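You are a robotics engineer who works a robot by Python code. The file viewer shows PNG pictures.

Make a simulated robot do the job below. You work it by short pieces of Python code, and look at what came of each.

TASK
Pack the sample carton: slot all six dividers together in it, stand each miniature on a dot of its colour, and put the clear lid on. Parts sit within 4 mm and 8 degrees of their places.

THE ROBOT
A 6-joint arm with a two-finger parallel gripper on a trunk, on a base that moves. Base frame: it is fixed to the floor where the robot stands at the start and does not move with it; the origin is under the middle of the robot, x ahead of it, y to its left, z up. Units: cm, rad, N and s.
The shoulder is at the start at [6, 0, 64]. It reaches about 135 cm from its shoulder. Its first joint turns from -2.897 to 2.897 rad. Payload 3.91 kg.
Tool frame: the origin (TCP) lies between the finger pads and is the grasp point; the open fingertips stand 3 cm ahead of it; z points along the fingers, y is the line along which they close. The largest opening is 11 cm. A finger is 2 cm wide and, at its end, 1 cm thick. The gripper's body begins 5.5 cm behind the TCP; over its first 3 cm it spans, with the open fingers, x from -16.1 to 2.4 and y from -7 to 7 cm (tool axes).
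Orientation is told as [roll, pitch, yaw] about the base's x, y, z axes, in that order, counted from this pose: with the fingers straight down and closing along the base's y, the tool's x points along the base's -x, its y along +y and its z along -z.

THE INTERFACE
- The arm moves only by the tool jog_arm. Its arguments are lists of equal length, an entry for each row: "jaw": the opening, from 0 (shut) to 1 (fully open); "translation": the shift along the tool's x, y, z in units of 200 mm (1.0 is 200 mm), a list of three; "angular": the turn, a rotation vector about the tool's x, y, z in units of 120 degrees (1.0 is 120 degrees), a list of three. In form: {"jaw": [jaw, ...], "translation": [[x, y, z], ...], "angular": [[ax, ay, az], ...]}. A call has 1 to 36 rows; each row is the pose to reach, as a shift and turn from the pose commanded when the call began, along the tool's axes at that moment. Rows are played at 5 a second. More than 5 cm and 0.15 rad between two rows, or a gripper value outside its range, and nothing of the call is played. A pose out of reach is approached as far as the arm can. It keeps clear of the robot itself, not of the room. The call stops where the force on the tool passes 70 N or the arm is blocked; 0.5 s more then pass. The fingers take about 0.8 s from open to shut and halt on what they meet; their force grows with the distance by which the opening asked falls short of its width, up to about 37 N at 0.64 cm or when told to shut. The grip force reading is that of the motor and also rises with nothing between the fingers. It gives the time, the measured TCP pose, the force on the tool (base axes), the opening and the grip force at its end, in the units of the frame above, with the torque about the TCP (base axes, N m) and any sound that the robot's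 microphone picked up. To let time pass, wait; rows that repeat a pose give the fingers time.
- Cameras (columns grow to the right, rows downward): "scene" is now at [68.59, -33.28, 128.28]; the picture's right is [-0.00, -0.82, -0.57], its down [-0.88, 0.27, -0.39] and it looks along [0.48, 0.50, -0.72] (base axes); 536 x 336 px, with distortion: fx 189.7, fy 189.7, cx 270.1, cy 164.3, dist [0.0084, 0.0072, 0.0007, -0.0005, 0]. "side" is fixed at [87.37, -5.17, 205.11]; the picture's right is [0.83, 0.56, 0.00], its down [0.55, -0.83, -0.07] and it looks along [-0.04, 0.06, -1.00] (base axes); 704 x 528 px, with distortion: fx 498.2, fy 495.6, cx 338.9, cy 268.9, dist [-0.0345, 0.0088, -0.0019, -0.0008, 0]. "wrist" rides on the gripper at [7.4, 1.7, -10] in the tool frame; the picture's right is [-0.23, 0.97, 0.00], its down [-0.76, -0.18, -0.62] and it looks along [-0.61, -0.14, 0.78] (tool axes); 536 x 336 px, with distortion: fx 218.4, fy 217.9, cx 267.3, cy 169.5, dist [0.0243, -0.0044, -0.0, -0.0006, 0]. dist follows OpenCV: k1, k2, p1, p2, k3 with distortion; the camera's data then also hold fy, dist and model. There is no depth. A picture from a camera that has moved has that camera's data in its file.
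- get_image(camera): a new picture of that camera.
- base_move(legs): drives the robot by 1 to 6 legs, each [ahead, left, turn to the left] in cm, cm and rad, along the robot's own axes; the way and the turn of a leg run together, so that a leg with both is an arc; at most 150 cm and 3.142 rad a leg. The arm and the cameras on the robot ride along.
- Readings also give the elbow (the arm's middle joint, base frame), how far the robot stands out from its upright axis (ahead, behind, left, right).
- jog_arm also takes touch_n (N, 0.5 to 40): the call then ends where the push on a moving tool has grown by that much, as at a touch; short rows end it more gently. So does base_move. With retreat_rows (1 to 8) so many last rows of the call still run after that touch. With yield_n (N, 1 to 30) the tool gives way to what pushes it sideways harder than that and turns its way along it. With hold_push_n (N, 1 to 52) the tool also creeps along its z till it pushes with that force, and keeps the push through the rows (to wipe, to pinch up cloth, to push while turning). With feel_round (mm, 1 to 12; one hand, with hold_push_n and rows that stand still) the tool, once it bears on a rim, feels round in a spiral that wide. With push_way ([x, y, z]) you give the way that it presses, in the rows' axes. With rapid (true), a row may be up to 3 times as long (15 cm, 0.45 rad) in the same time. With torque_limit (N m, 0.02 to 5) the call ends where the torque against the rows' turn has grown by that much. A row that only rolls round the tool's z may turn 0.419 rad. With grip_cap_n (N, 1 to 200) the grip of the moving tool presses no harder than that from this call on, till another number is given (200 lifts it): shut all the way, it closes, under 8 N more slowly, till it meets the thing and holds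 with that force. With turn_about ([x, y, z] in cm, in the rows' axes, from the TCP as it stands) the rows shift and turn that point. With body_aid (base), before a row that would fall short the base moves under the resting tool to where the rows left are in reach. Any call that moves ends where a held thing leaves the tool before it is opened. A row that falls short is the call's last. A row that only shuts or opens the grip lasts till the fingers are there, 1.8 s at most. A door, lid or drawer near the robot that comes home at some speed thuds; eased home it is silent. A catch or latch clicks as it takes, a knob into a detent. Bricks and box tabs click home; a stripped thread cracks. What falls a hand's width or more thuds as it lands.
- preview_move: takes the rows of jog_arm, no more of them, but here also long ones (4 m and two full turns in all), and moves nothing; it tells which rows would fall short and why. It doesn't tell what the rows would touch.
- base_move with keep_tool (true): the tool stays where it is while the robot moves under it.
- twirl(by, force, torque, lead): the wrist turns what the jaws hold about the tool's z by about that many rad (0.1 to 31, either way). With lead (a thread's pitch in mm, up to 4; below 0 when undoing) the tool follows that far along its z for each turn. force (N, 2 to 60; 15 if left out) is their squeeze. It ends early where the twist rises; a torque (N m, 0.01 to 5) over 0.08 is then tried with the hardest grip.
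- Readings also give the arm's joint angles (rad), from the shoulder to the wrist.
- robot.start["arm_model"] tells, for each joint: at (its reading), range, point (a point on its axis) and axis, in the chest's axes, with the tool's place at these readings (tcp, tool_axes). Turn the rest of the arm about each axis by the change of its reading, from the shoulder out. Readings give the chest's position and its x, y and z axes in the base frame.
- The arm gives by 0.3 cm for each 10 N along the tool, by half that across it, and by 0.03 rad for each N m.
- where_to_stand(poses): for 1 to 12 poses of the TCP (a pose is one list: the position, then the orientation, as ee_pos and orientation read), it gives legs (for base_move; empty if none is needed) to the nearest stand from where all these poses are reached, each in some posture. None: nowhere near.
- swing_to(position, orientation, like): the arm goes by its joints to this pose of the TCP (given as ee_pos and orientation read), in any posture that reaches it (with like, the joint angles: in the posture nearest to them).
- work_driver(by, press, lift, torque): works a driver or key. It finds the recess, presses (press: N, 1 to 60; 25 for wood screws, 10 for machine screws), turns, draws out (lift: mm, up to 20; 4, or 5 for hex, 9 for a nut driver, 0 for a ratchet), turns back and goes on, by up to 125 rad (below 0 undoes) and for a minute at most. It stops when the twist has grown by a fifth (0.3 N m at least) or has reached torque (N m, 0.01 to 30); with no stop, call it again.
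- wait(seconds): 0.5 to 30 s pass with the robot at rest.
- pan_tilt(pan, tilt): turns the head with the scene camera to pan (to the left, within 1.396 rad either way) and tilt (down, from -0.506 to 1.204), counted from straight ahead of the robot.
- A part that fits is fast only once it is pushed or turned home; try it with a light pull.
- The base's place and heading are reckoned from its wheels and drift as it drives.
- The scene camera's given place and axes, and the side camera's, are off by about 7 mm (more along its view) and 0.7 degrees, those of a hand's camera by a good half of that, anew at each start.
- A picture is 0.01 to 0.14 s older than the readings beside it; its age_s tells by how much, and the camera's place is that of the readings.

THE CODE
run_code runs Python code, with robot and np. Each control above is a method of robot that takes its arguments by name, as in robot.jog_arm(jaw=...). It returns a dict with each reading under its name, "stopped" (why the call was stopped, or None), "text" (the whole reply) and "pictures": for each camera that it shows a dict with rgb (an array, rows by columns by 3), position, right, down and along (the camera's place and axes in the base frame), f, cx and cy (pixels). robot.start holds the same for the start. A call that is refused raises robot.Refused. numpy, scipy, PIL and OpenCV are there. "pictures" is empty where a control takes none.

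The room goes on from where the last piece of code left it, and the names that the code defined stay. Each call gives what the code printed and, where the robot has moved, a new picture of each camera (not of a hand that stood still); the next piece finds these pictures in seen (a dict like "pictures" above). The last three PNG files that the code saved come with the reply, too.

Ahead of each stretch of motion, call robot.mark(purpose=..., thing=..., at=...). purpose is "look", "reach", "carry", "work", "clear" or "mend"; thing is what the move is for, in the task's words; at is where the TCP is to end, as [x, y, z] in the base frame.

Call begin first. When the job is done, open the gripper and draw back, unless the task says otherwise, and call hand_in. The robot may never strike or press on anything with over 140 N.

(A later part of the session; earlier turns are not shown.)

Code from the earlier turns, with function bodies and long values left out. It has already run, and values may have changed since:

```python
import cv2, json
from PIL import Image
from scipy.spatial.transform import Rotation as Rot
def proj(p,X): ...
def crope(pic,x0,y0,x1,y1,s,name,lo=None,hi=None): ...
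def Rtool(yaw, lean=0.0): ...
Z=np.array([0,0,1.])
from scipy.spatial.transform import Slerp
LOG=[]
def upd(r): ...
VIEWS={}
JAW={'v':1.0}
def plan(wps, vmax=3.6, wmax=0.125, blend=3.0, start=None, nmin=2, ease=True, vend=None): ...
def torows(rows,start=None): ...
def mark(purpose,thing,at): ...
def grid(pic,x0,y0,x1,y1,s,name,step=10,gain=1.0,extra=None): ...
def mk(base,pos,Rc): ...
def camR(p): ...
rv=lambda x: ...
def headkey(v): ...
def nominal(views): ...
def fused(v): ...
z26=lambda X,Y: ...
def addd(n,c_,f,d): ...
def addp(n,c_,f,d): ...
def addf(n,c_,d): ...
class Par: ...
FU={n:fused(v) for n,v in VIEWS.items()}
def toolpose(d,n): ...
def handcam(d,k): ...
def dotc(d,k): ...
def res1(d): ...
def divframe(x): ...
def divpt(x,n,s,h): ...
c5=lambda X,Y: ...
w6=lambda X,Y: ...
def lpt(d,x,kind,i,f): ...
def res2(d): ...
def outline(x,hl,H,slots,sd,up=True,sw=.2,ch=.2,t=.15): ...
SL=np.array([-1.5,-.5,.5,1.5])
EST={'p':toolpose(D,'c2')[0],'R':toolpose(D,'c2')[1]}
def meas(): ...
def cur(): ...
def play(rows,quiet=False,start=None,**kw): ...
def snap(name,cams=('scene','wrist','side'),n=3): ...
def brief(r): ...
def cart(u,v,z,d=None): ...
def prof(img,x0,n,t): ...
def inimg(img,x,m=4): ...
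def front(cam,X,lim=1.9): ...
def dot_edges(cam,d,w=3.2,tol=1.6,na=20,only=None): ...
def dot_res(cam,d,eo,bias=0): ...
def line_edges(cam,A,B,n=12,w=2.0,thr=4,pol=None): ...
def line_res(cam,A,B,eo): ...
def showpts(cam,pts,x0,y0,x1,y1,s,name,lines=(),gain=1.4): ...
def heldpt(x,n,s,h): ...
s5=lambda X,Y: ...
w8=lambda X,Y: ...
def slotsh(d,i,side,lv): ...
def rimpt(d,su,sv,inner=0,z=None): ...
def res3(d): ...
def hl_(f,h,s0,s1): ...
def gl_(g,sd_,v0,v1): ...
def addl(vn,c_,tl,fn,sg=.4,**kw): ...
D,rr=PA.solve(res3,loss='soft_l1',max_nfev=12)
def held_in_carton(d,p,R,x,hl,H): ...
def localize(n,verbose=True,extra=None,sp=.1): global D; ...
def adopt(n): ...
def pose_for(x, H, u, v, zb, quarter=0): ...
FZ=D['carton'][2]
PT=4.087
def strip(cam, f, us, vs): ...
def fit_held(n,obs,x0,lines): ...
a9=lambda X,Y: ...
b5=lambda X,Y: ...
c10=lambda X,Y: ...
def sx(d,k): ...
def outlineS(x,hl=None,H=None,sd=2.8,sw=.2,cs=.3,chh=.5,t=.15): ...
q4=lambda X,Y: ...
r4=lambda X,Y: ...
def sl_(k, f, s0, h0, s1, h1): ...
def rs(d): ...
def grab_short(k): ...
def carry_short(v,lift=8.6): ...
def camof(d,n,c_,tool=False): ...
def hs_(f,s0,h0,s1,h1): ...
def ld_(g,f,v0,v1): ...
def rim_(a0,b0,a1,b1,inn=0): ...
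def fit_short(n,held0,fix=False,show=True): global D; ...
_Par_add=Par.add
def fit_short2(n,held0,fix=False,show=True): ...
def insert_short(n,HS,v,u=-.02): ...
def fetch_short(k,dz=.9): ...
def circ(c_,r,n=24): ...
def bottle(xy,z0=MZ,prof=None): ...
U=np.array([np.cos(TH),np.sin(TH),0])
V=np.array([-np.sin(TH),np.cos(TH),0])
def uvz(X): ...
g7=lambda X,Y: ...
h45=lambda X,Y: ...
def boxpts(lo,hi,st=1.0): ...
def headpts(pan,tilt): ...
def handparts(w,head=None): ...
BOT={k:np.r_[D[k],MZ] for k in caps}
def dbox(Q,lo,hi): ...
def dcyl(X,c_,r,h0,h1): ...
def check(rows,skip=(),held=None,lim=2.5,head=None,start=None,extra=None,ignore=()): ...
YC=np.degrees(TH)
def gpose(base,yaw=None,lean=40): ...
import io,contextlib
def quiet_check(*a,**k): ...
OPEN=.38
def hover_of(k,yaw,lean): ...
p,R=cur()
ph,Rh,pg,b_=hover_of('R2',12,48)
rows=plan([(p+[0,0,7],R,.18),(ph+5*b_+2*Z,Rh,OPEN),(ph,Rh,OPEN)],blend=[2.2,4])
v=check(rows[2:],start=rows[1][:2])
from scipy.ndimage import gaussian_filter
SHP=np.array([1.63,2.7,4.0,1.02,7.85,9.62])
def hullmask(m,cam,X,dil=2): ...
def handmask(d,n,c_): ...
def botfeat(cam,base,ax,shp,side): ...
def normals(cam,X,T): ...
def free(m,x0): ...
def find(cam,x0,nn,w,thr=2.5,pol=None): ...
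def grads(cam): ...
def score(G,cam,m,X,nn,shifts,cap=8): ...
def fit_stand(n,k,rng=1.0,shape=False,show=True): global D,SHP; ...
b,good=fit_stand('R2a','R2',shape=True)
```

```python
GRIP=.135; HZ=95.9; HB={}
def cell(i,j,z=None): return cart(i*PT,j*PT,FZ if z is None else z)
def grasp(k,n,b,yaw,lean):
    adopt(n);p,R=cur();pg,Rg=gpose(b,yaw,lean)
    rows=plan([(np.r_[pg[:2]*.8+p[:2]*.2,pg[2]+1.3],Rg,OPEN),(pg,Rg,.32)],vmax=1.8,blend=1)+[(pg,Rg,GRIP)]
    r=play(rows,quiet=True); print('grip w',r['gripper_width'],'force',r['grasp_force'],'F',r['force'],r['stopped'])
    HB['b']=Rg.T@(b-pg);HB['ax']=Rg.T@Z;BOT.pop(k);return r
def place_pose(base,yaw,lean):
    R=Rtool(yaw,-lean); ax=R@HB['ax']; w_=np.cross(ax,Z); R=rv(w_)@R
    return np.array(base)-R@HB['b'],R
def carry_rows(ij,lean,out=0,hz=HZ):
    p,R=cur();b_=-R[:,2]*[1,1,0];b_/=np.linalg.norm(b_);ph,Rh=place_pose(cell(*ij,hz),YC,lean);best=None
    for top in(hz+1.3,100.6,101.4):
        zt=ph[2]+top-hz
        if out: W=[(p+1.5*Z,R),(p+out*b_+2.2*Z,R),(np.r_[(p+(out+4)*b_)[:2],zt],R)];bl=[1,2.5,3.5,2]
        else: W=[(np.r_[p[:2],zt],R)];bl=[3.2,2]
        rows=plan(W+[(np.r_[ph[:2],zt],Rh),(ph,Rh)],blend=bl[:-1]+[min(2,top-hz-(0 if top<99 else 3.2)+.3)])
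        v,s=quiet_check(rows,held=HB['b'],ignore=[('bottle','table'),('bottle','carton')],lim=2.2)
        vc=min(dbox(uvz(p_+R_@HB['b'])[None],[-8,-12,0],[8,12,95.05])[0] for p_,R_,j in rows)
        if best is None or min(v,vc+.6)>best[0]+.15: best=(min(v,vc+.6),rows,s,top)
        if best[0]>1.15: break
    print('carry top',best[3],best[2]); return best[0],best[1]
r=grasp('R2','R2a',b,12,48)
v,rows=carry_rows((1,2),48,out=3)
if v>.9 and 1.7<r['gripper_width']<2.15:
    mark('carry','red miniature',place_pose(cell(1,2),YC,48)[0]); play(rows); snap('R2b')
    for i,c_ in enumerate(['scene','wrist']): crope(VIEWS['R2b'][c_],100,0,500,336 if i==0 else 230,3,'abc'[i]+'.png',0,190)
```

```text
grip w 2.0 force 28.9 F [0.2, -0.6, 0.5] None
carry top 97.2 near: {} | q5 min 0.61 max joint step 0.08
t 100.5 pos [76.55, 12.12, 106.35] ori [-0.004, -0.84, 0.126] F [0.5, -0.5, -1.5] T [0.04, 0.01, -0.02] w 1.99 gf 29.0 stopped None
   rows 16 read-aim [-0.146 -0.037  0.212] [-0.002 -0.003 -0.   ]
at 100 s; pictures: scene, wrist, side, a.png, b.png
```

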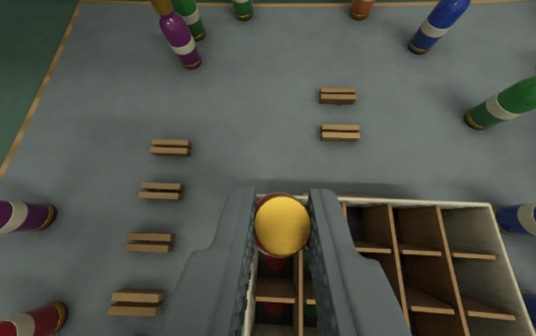

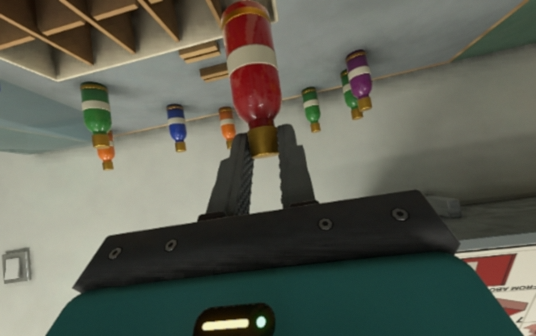

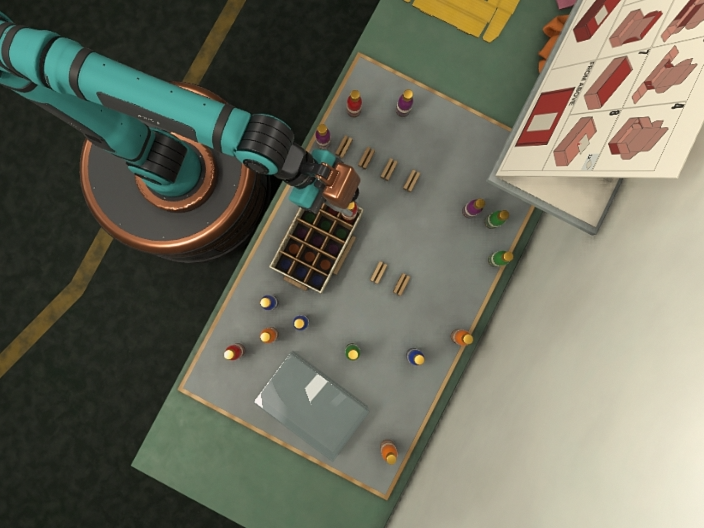

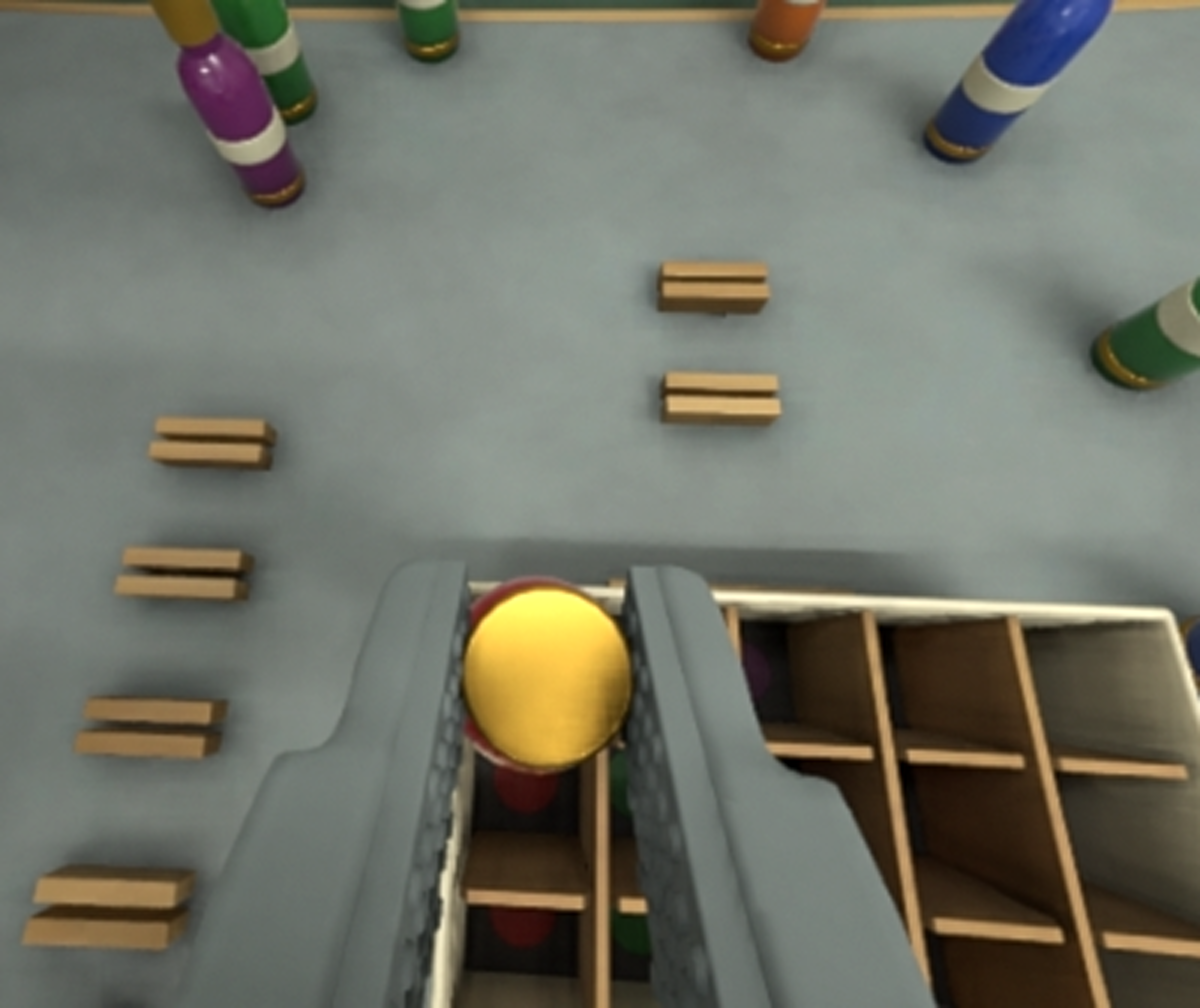

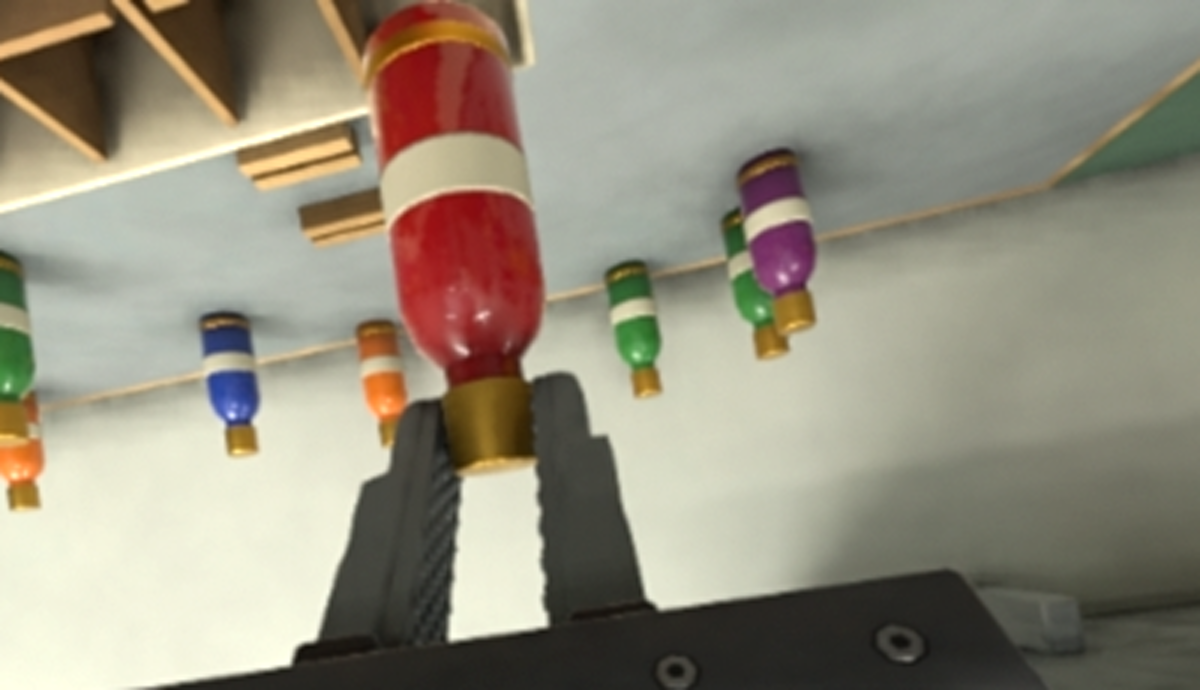

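```python
def carton_feats():
    X=[];T=[];I=[];K=[]
    def add(u,v,z,t,inw,k): X.append(cart(u,v,z));T.append(t);I.append(inw);K.append(k)
    for g in(-1,1):
        for j in range(-2,3):
            for dv in(-1,0,1):
                for f in(-1,1): add(g*2.04+f*.147,j*PT+dv,FZ+5.4,V,-f*U,0)
    for s in SL:
        for u in(-5.3,-4.2,-3.1,-1,0,1,3.1,4.2,5.3):
            for f in(-1,1): add(u,s*PT+.02+f*.147,FZ+5.4,U,-f*V,0)
    hu,hv,zr,_=D['rim']
    for s in(-1,1):
        for v in np.linspace(-9.6,9.6,14): add(s*hu,v,zr,V,-s*U,1)
        for u in np.linspace(-5.6,5.6,9): add(u,s*hv,zr,U,-s*V,1)
    return map(np.array,(X,T,I,K))
CX,CT,CI_,CK=carton_feats()
def botpts(base,ax=Z,hmin=0):
    e1=np.cross(ax,[1,0,0.]) if abs(ax[0])<.9 else np.cross(ax,[0,1,0.]);e1/=np.linalg.norm(e1);e2=np.cross(ax,e1);A=np.arange(12)*np.pi/6
    rg=lambda hs,r:np.vstack([base+h*ax+r*(np.cos(A)[:,None]*e1+np.sin(A)[:,None]*e2) for h in hs])
    return rg((hmin,6.6),1.68),rg((6.6,9.7),1.06)
def held_of(x): return x['hbase'],rv([x['htilt'][0],x['htilt'][1],x['htilt'][2]])@HB['ax']
def fit_place(n,show=True,held=True):
    global D
    D=dict(D);Q=Par();Q.add('v'+n,np.zeros(6),[.1]*3+[.0025]*3);Q.add('hb'+n,D['hb_last'],.003)
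    if held: Q.add('hbase',HB['b'],.3);Q.add('htilt',np.zeros(3),.03)
    x=Q.d();d=dict(D,**x);M={c_:handmask(d,n,c_) for c_ in('scene','wrist')}
    if held: # coarse search of the cap's place along the fingers
        g_=np.arange(-.4,.41,.05);e1=np.cross([0,1,0],HB['ax']);sh=np.array([a_*e1+b_*HB['ax'] for a_ in g_ for b_ in g_]);sc_=0
        for c_ in M:
            cam=camof(d,n,c_,True);X,T=botfeat(cam,HB['b'],HB['ax'],SHP,c_=='wrist');sc_=sc_+score(grads(cam),cam,M[c_],X,normals(cam,X,T)[1],sh)
        Q.x=np.array(Q.x);Q.x[Q.ix['hbase']]+=sh[sc_.argmax()];x=Q.d()
    for it,w in enumerate((3,2,1.3)):
        d=dict(D,**x);E={};H={}
        for c_ in M:
            cam=camof(d,n,c_);ct=camof(d,n,c_,True);m=M[c_].copy()
            if held:
                for P_ in botpts(*held_of(x)): hullmask(m,ct,P_,2)
                x0,nn=normals(ct,*botfeat(ct,*held_of(x),SHP,c_=='wrist'));e,ok=find(ct,x0,nn,w);H[c_]=(e,nn,ok&free(M[c_],x0))
            for b_ in BOT.values():
                if b_[2]>88.6:
                    for P_ in botpts(b_,Z,5.3): hullmask(m,cam,P_,2)
            x0,nn=normals(cam,CX,CT);sg=np.sign(((proj(cam,CX+.02*CI_)-x0)*nn).sum(1));wd=np.abs(((proj(cam,CX+.29*CI_)-x0)*nn).sum(1))
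            e,ok=find(cam,x0,nn,w,thr=9,pol=sg);vis=np.where(CK==1,((cam['position']-CX)*CI_).sum(1)>.3,wd>1.8)
            E[c_]=(e,nn,ok&vis&free(m,x0)&front(cam,CX,1.5))
        def f(x):
            d=dict(D,**x);o=[]
            for c_ in M:
                e,nn,ok=E[c_];o.append(((proj(camof(d,n,c_),CX[ok])-e[ok])*nn[ok]).sum(1)/.7)
                if held:
                    e,nn,ok=H[c_];ct=camof(d,n,c_,True);o.append(((proj(ct,botfeat(ct,*held_of(x),SHP,c_=='wrist')[0])-e)*nn).sum(1)[ok]/.5)
            if held: b_,a_=held_of(x);o.append([((b_+8.7*a_)[1]+.02)/.04])
            return np.concatenate(o)
        x,r_=Q.solve(f,loss='soft_l1',max_nfev=12)
    D['v'+n]=x['v'+n];D['hb'+n]=x['hb'+n];D['hb_last']=.5*D['hb_last']+.5*x['hb'+n];p,R=toolpose(D,n);res=f(x)
    out={'n':[int(E[c_][2].sum()) for c_ in E],'rms':float(np.sqrt(np.mean(np.minimum(res**2,4))))}
    if held:
        b_,a_=held_of(x);out.update(b=b_,ax=a_,base=uvz(p+R@b_),nh=[int(H[c_][2].sum()) for c_ in H])
        print(n,'base uvz',out['base'],'tilt',(R@a_)[:2],'in-hand shift',b_-HB['b'],'edges',out['n'],out['nh'],'rms',round(out['rms'],2))
    print('   minus read',x['v'+n],'minus aim',p-VIEWS[n]['est'][0],'head',x['hb'+n])
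    if show:
        ims=[]
        for c_,(y0,y1) in(('scene',(100,336)),('wrist',(0,200))):
            cam=camof(D,n,c_);pts=[proj(cam,CX[E[c_][2]])] if E[c_][2].any() else []
            if held: ct=camof(D,n,c_,True);pts.append(proj(ct,botfeat(ct,b_,a_,SHP,c_=='wrist')[0]))
            showpts(cam,np.vstack(pts) if pts else [],0,y0,536,y1,2.4,'u.png',gain=1.1);ims.append(np.array(Image.open('u.png')))
        Image.fromarray(np.vstack(ims)).save('u.png')
    return out
o=fit_place('R2b'); print(uvz(cell(1,2)))
```

```text
R2b base uvz [ 3.978  8.216 96.065] tilt [-0.007 -0.008] in-hand shift [ 0.082  0.042 -0.034] edges [73, 55] [14, 42] rms 0.7
   minus read [ 0.105  0.03  -0.054  0.003 -0.    -0.005] minus aim [-0.056 -0.017  0.199] head [ 0.004 -0.001]
[ 4.087  8.174 89.235]
at 100 s; pictures: u.png
```

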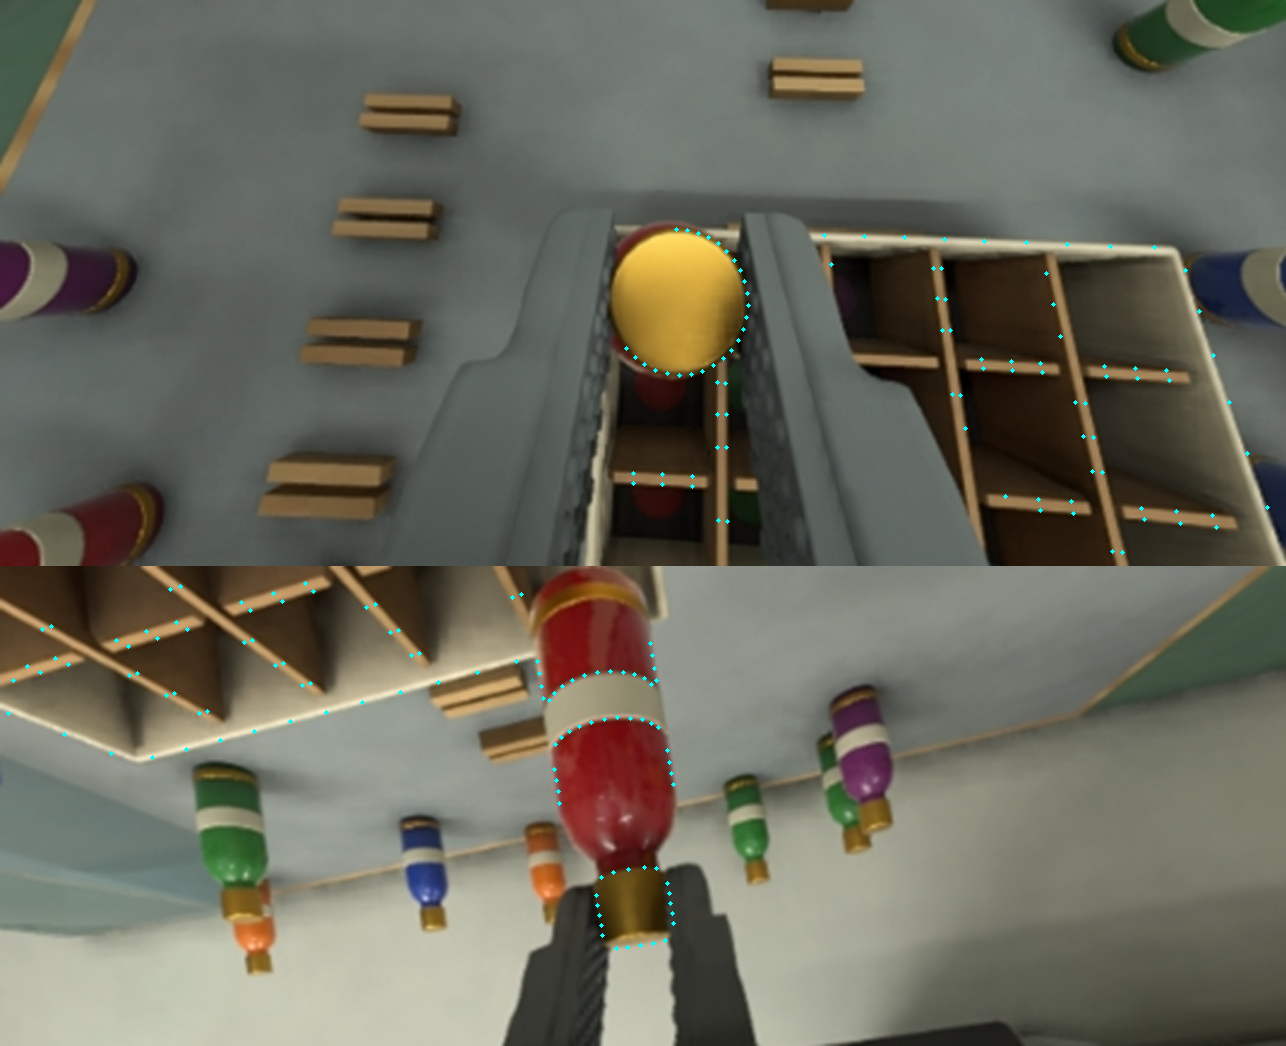

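```python
NAME={'R':'red','G':'green','P':'purple','O':'orange','B':'blue'}; PLACED={}
def nm(k): return NAME[k[0]]+' miniature'
def set_down(k,n,o,ij):
    adopt(n);p,R=cur();dot_ok=[2,1,0,-1,-2]['RGPOB'.index(k[0])]==ij[1]; assert dot_ok and ij not in PLACED
    tgt=cart(ij[0]*4.12,ij[1]*PT+(.03*np.sign(ij[1]) if abs(ij[1])==2 else 0)+.01,FZ-.4)
    a_=R@o['ax'];Rt=rv(np.cross(a_,Z))@R if np.hypot(*a_[:2])>.02 else R
    pt=tgt-Rt@o['b']
    rows=plan([(np.r_[pt[:2],p[2]-.35],Rt),(pt,Rt)],vmax=.5,blend=.1,ease=False)
    r=upd(robot.jog_arm(**torows(rows),touch_n=5));LOG.append(r['text']);snap(n+'d',cams=('scene','wrist'),n=1);p,R=FU[n+'d']
    p=np.r_[(p[:2]+pt[:2])/2,p[2]];EST.update(p=p,R=Rt);zb=(p+Rt@o['b'])[2]-FZ
    print('set down',k,'foot over floor',round(zb,2),'F',r['force'],(r['stopped'] or 'NO TOUCH')[:20])
    ok=abs(zb)<.3 and r['stopped'] is not None
    if ok: PLACED[ij]=k;BOT[k+'in']=cell(*ij)
    return ok
def to_next(prev,k,yaw,lean,under=False):
    p,R=cur();ph,Rh,pg,b_=hover_of(k,yaw,lean)
    JAW['v']=.26
    if under: W=[(p+3.8*Z,R,.26),(np.r_[(ph+7*b_)[:2],p[2]+3.8],Rh,OPEN),(ph,Rh,OPEN)];bl=[1.0,4]
    else: W=[(p+4*Z,R,.26),(np.r_[(ph+1*b_)[:2],p[2]+4],Rh,OPEN),(ph,Rh,OPEN)];bl=[1.1,2]
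    rows=plan(W,blend=bl);v=check(rows[2:],start=rows[1][:2],lim=2,ignore=[('fingers',k)])
    if v<.75: print('path too tight');JAW['v']=GRIP;return None
    mark('clear',nm(prev),p+3.8*Z);play([(p,R,.26)],quiet=True)
    mark('reach',nm(k),pg);play(rows,quiet=True);snap(k+'a')
    return fit_stand(k+'a',k)
if set_down('R2','R2b',o,(1,2)): res=to_next('R2','P1',12,52,under=True)
```

```text
set down R2 foot over floor 0.18 F [-0.2, 0.7, 0.6] stopped in row 15: t
  near: {'fingers/R2in': (1.8, 0)} | q5 min 0.45 max joint step 0.05
P1 at [100.631  29.93   88.141] moved [ 0.19  -0.084  0.091] edges [25, 58] good 78 head [ 0.007 -0.005]
at 108 s; pictures: scene, wrist, side, t.png
```

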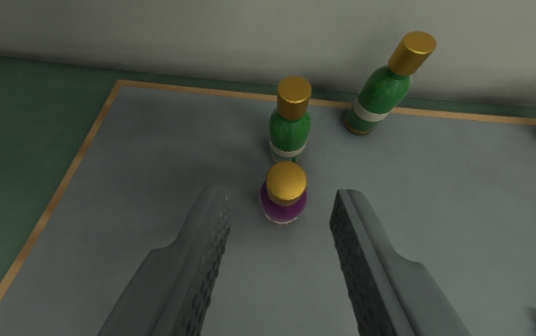

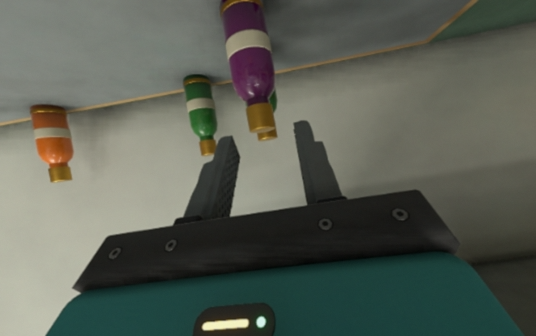

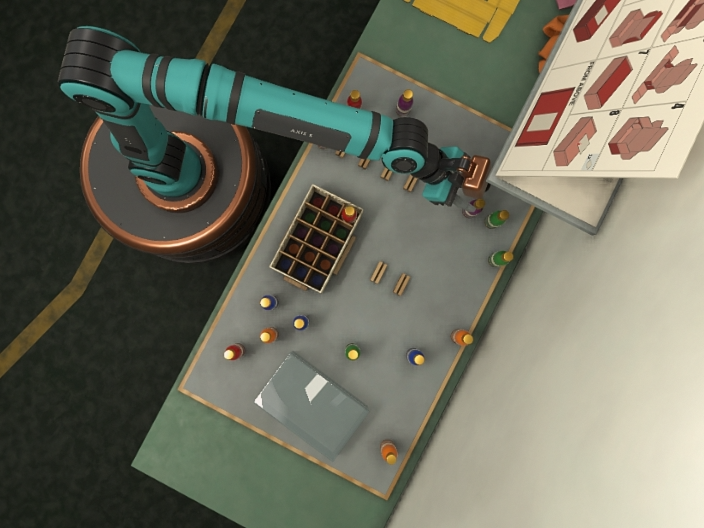

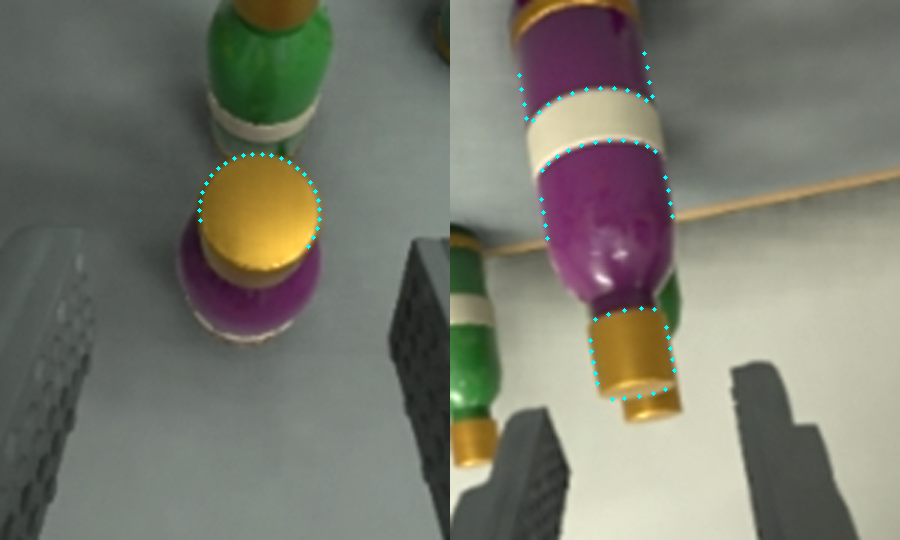

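```python
def take(k,res,yaw,lean,ij,out=0,plean=None):
    b,good=res
    if good<45: print('poor fit');return None
    r=grasp(k,k+'a',b,yaw,lean)
    if not 1.8<r['gripper_width']<2.15 or r['stopped']: print('bad grip');return None
    v,rows=carry_rows(ij,lean,out=out)
    if v<.8: print('carry too tight');return None
    mark('carry',nm(k),place_pose(cell(*ij),YC,lean)[0]);r=play(rows,quiet=True)
    if r['stopped'] or r['gripper_width']<1.8: print('lost');return None
    snap(k+'b');o=fit_place(k+'b');e=o['base'][:2]-np.array(ij)*PT
    o['ok']=np.abs(e).max()<.5 and o['rms']<1.0 and sum(o['n'])>45 and sum(o['nh'])>35
    return o
o=take('P1',res,12,52,(1,0),out=5)
if o and o['ok'] and set_down('P1','P1b',o,(1,0)): res=to_next('P1','G3',15,54,under=True)
```

```text
grip w 1.95 force 29.1 F [0.5, 0.7, 1.0] None
carry top 97.2 near: {'bottle/R2in': (1.7, 10)} | q5 min 0.43 max joint step 0.09
P1b base uvz [ 4.3    0.139 95.714] tilt [-0.039 -0.014] in-hand shift [-0.142  0.032  0.216] edges [33, 30] [14, 43] rms 0.78
   minus read [ 0.131  0.011 -0.119 -0.    -0.001 -0.006] minus aim [-0.016  0.103 -0.157] head [0.007 0.002]
set down P1 foot over floor 0.14 F [0.9, 0.5, 0.5] stopped in row 14: t
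  near: {'fingers/P1in': (1.9, 0), 'bracket/shelf': (1.3, 9)} | q5 min 0.41 max joint step 0.06
G3 at [106.354  30.773  88.2  ] moved [ 0.102 -0.058  0.15 ] edges [25, 55] good 78 head [ 0.008 -0.004]
at 123 s; pictures: scene, wrist, side, u.png, t.png
```

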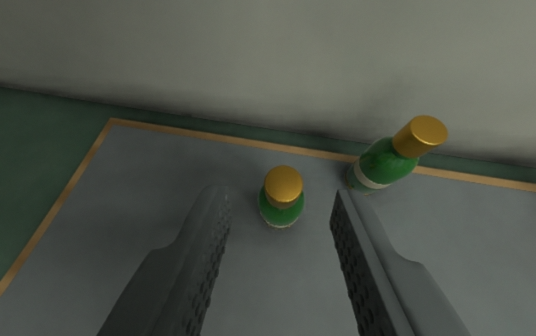

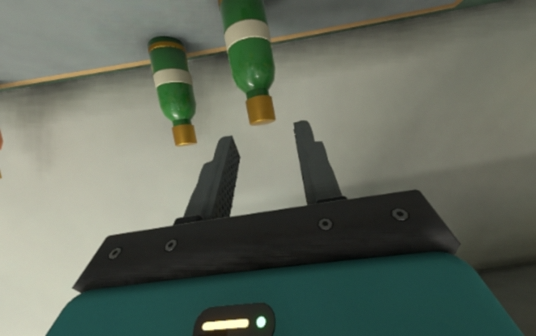

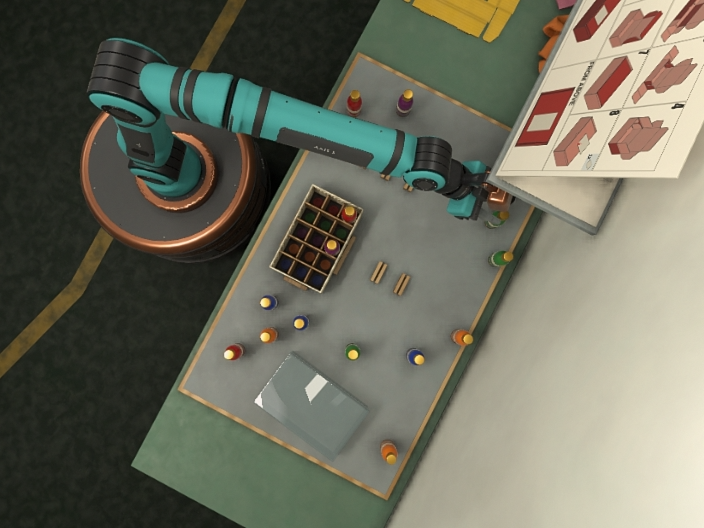

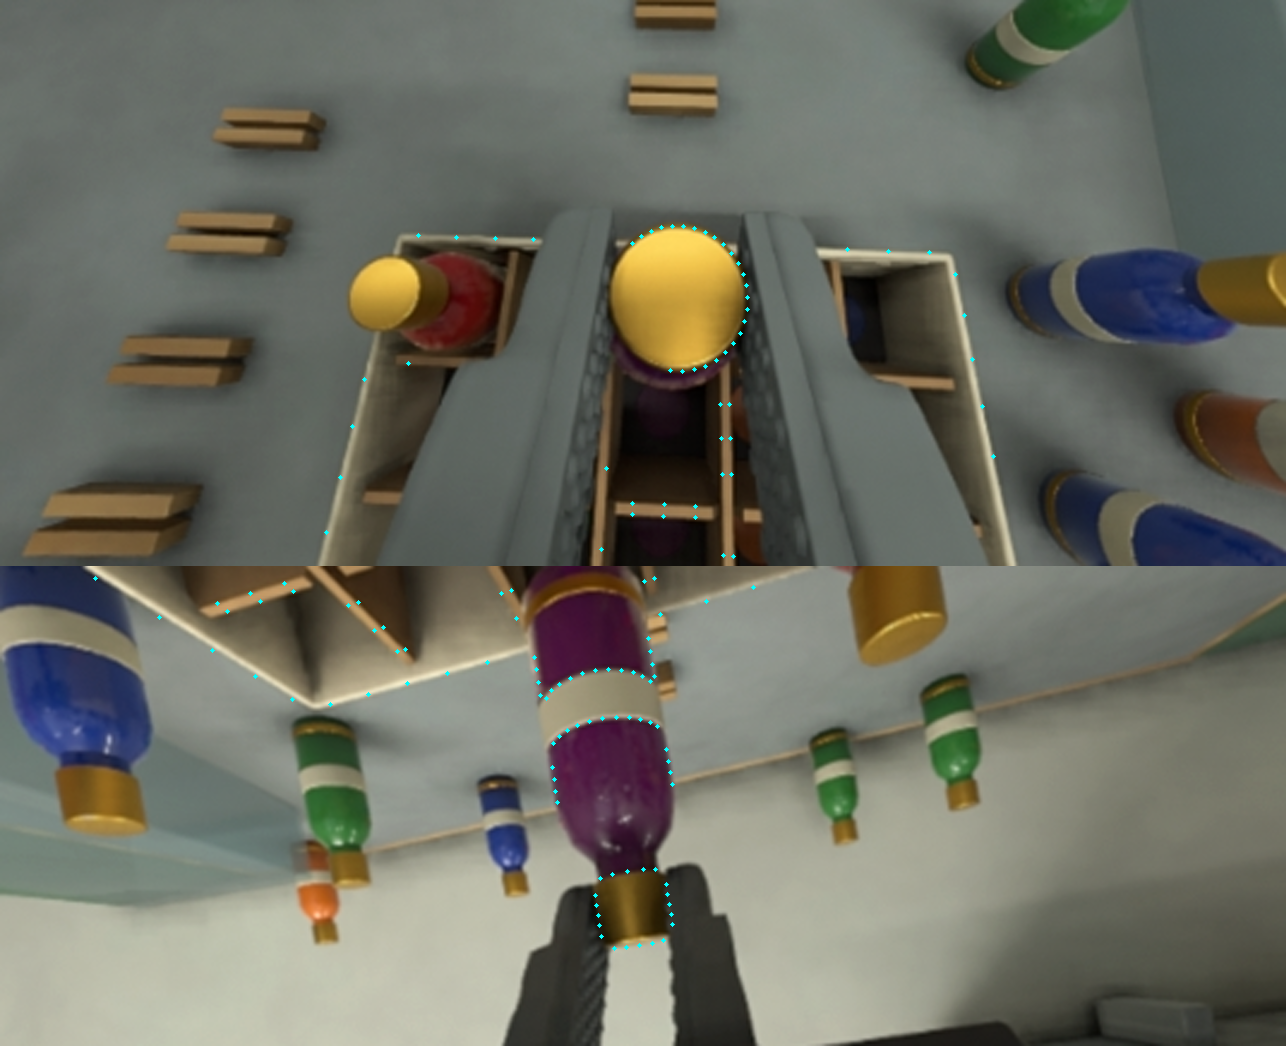

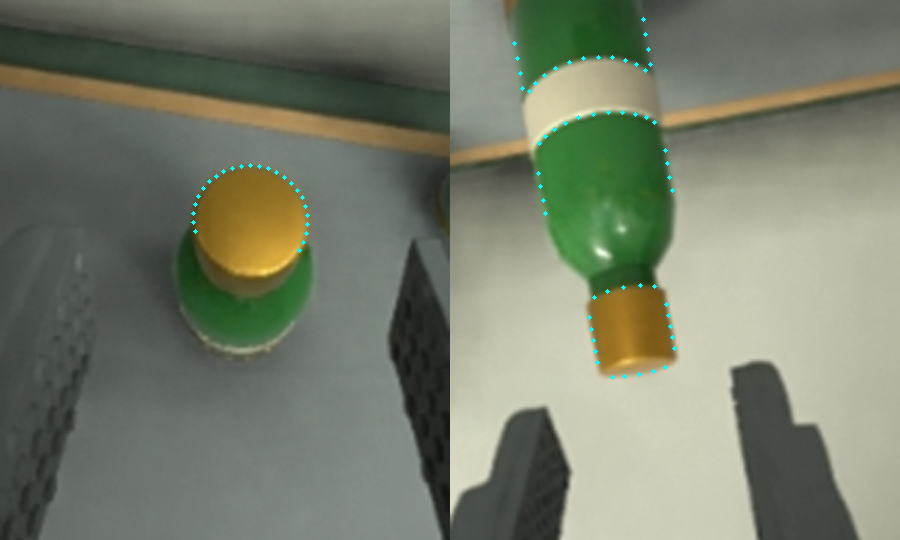

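```python
def _add(s,k,v,sd,mean=None):
    if k=='htilt': sd=.007
    _Par_add(s,k,v,sd,mean)
Par.add=_add
_HB=dict(HB)
o2=None
o=take('G3',res,15,54,(1,1),out=10)
if o and o['ok'] and set_down('G3','G3b',o,(1,1)): res=to_next('G3','G2',16,53,under=True)
```

```text
grip w 1.98 force 28.5 F [0.5, 1.1, 0.4] None
carry top 100.6 near: {'head/shelf': (2.0, 5), 'bottle/R2in': (0.8, 14), 'bottle/P1in': (0.8, 14)} | q5 min 0.38 max joint step 0.07
G3b base uvz [ 4.288  3.951 95.897] tilt [-0.014 -0.008] in-hand shift [-0.046  0.008 -0.097] edges [34, 25] [10, 41] rms 0.73
   minus read [ 0.045  0.038 -0.112 -0.     0.    -0.001] minus aim [ 0.34  -0.127 -0.086] head [0.006 0.   ]
set down G3 foot over floor 0.16 F [0.0, -0.2, 1.5] stopped in row 15: t
  near: {'fingers/R2in': (2.0, 0), 'fingers/G3in': (2.0, 0)} | q5 min 0.41 max joint step 0.06
G2 at [112.055  23.616  88.151] moved [ 0.078 -0.155  0.101] edges [25, 55] good 76 head [ 0.008 -0.003]
at 137 s; pictures: scene, wrist, side, u.png, t.png
```

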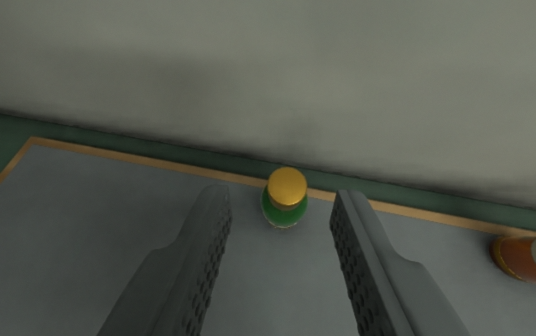

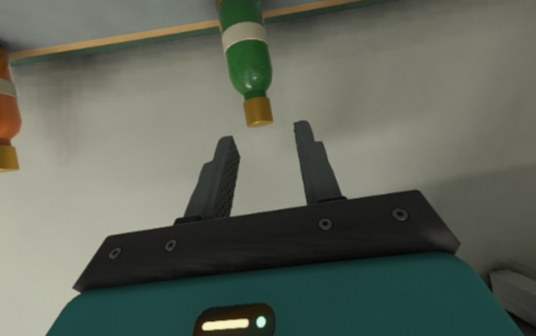

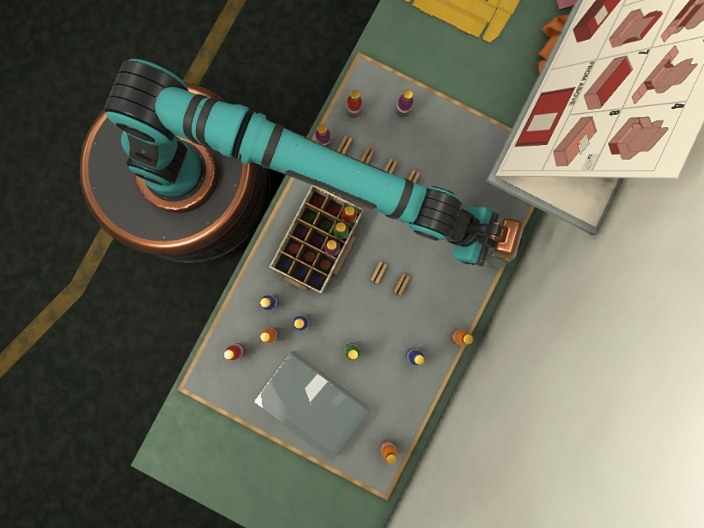

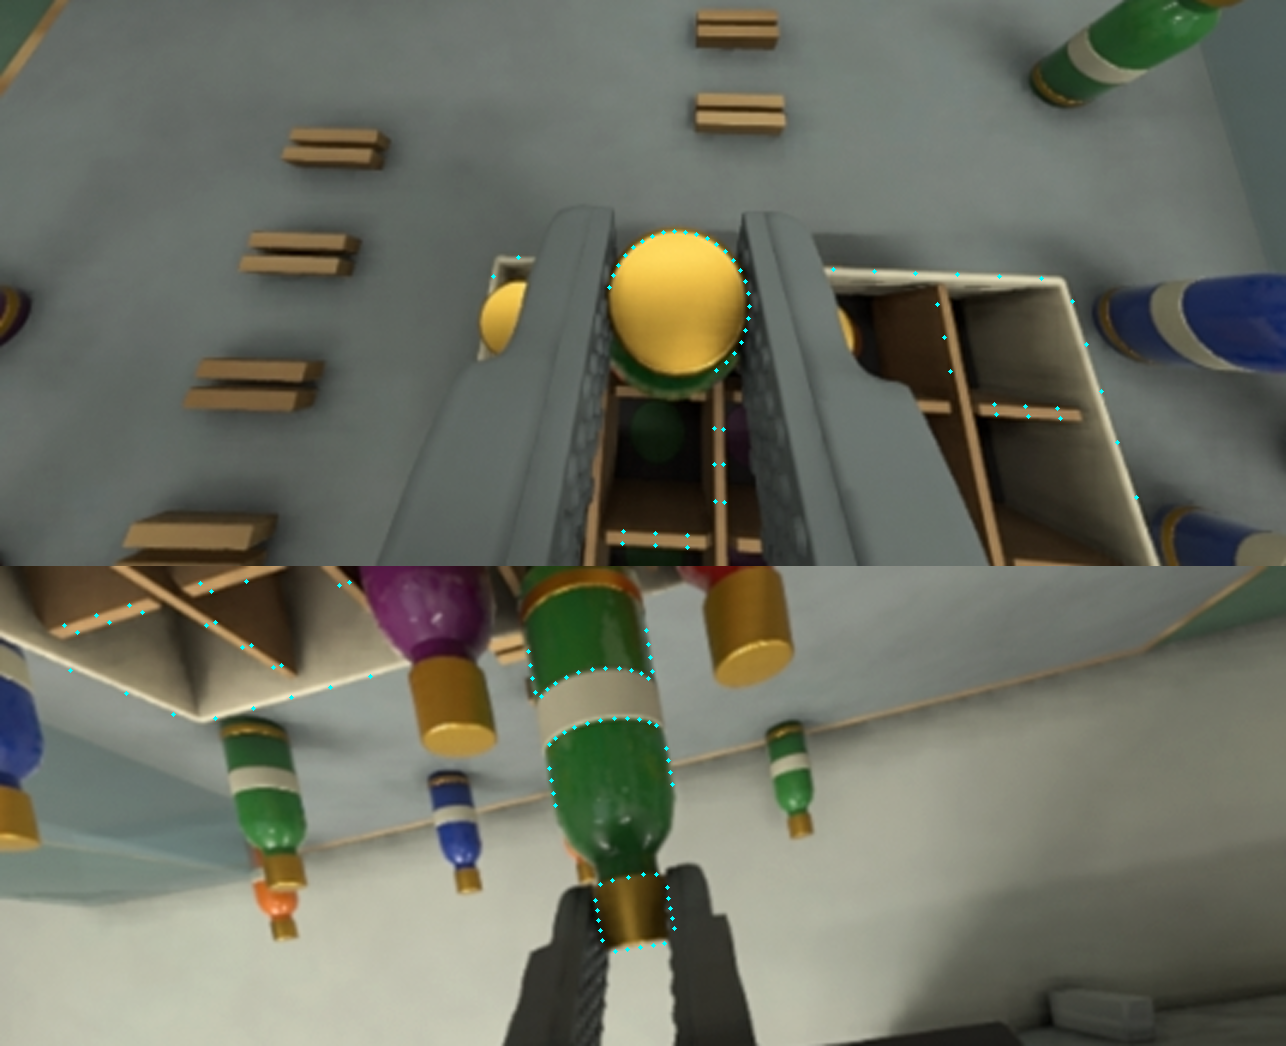

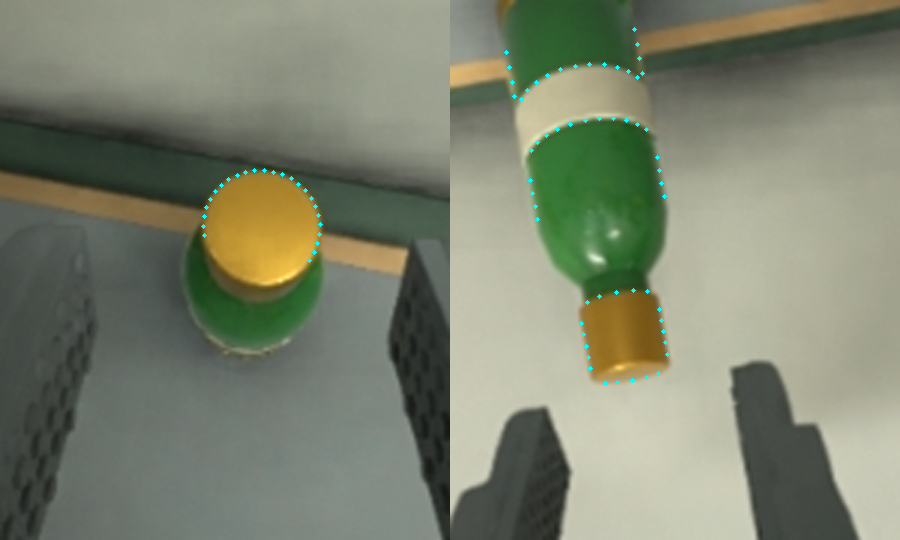

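```python
def plan(wps,vmax=3.6,wmax=0.125,blend=3.0,start=None,nmin=2,ease=True,vend=None,turn=.6):
    p0,R0_=start if start else cur()
    Pn=[np.array(p0,float)]+[np.array(w[0],float) for w in wps]; Rn=[R0_]+[w[1] for w in wps]
    Jn=[JAW['v']]
    for w in wps: Jn.append(Jn[-1] if len(w)<3 or w[2] is None else w[2])
    n=len(wps); sl=Slerp(np.arange(n+1),Rot.from_matrix(np.array(Rn)))
    def at(s):
        s=min(max(s,0),n);i=min(int(s),n-1);f=s-i
        return Pn[i]*(1-f)+Pn[i+1]*f, sl(s), Jn[i]*(1-f)+Jn[i+1]*f
    Ls=[max(np.linalg.norm(Pn[i+1]-Pn[i]),1e-6) for i in range(n)]
    bl=blend if hasattr(blend,'__len__') else [blend]*(n-1)
    S=np.linspace(0,n,120*n+1);D_=[]
    for s in S:
        p,r,j=at(s);k=int(round(s))
        if 0<k<n:
            fa=min(.5,bl[k-1]/Ls[k-1]);fb=min(.5,bl[k-1]/Ls[k])
            if -fa<s-k<fb:
                t=.5*(1+(s-k)/fa) if s<k else .5+.5*(s-k)/fb
                pa,ra,_=at(k-fa);pb,rb,_=at(k+fb);rk=sl(k)
                p=(1-t)**2*pa+2*t*(1-t)*Pn[k]+t*t*pb
                r=Rot.from_rotvec((1-t)**2*(ra*rk.inv()).as_rotvec()+t*t*(rb*rk.inv()).as_rotvec())*rk
        D_.append((p,r,j))
    dp=np.diff([d[0] for d in D_],axis=0);ln=np.linalg.norm(dp,axis=1);un_=dp/np.maximum(ln,1e-9)[:,None]
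    bend=np.r_[0,np.linalg.norm(np.diff(un_,axis=0),axis=1)]*(ease and sum(Ls)>6)
    ds=[max(ln[i]/vmax,(D_[i+1][1]*D_[i][1].inv()).magnitude()/wmax,abs(D_[i+1][2]-D_[i][2])/0.3,bend[i]/turn,1e-9) for i in range(len(ln))]
    cs=np.r_[0,np.cumsum(ds)];T=cs[-1]
    N=max(nmin,int(np.ceil(T)))
    while True:
        i=np.arange(N)
        w=np.minimum(1,np.minimum((i+.8)/2.4,(N-1-i+(.5 if vend is None else vend))/3.0)) if ease else np.ones(N)
        if w.sum()>=T: break
        N+=1
    tt=np.cumsum(w)/w.sum()*T;out=[]
    for t in tt:
        x=np.interp(t,cs,np.arange(len(cs)));i=min(int(x),len(D_)-2);f=x-i
        r=Rot.from_rotvec(f*(D_[i+1][1]*D_[i][1].inv()).as_rotvec())*D_[i][1]
        out.append((D_[i][0]*(1-f)+D_[i+1][0]*f,r.as_matrix(),D_[i][2]*(1-f)+D_[i+1][2]*f))
    return out
def carry_rows(ij,lean,out=0,hz=HZ):
    p,R=cur();b_=-R[:,2]*[1,1,0];b_/=np.linalg.norm(b_);ph,Rh=place_pose(cell(*ij,hz),YC,lean);best=None
    ins=[('bottle',k) for k in BOT if k.endswith('in')]
    for top in(hz+1.5,100.9,101.8):
        zt=ph[2]+top-hz
        if out: W=[(p+1.5*Z,R),(p+out*b_+2.2*Z,R),(np.r_[(p+(out+5)*b_)[:2],zt],R)];bl=[1,2.5,3.5,2]
        else: W=[(np.r_[p[:2],zt],R)];bl=[3.0,2]
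        rows=plan(W+[(np.r_[ph[:2],zt],Rh),(ph,Rh)],blend=bl[:-1]+[1.3 if top<99 else top-99.3])
        v,s=quiet_check(rows,held=HB['b'],ignore=[('bottle','table'),('bottle','carton')]+ins,lim=2.2)
        bs=np.array([p_+R_@HB['b'] for p_,R_,j in rows]);bs=np.vstack([np.linspace(bs[i],bs[i+1],5) for i in range(len(bs)-1)])
        vc=dbox(uvz(bs),[-8,-12,0],[8,12,95.05]).min()+.6
        far=bs[np.linalg.norm(bs[:,:2]-cell(*ij)[:2],axis=1)>.15]
        vi=min([dcyl(far,BOT[k],2.68,0,9.65).min() for _,k in ins]+[9])
        vv=min(v,vc,vi)
        if best is None or vv>best[0]+.15: best=(vv,rows,s+f' over caps {vi:.1f}',top)
        if best[0]>1.25: break
    print('carry top',best[3],len(best[1]),'rows',best[2]); return best[0],best[1]
o=take('G2',res,16,53,(0,1),out=11)
if o and o['ok'] and set_down('G2','G2b',o,(0,1)): res=to_next('G2','O2',7,48,under=True)
```

```text
grip w 1.95 force 29.1 F [-0.4, -0.3, 0.7] None
carry top 100.9 22 rows near: {} | q5 min 0.4 max joint step 0.08 over caps 1.7
G2b base uvz [-0.094  3.828 95.826] tilt [-0.014  0.013] in-hand shift [-0.072 -0.148 -0.162] edges [62, 67] [10, 42] rms 0.78
   minus read [ 0.121  0.054 -0.15   0.001 -0.    -0.003] minus aim [-0.034 -0.136 -0.235] head [0.004 0.   ]
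set down G2 foot over floor 0.19 F [-0.1, -1.2, 2.0] stopped in row 15: t
  near: {'fingers/G2in': (1.2, 0), 'fingers/P1in': (1.7, 3), 'fingers/G3in': (1.7, 3)} | q5 min 0.45 max joint step 0.07
O2 at [114.733   3.693  88.077] moved [ 0.076 -0.138  0.027] edges [25, 57] good 74 head [ 0.008 -0.007]
at 153 s; pictures: scene, wrist, side, u.png, t.png
```

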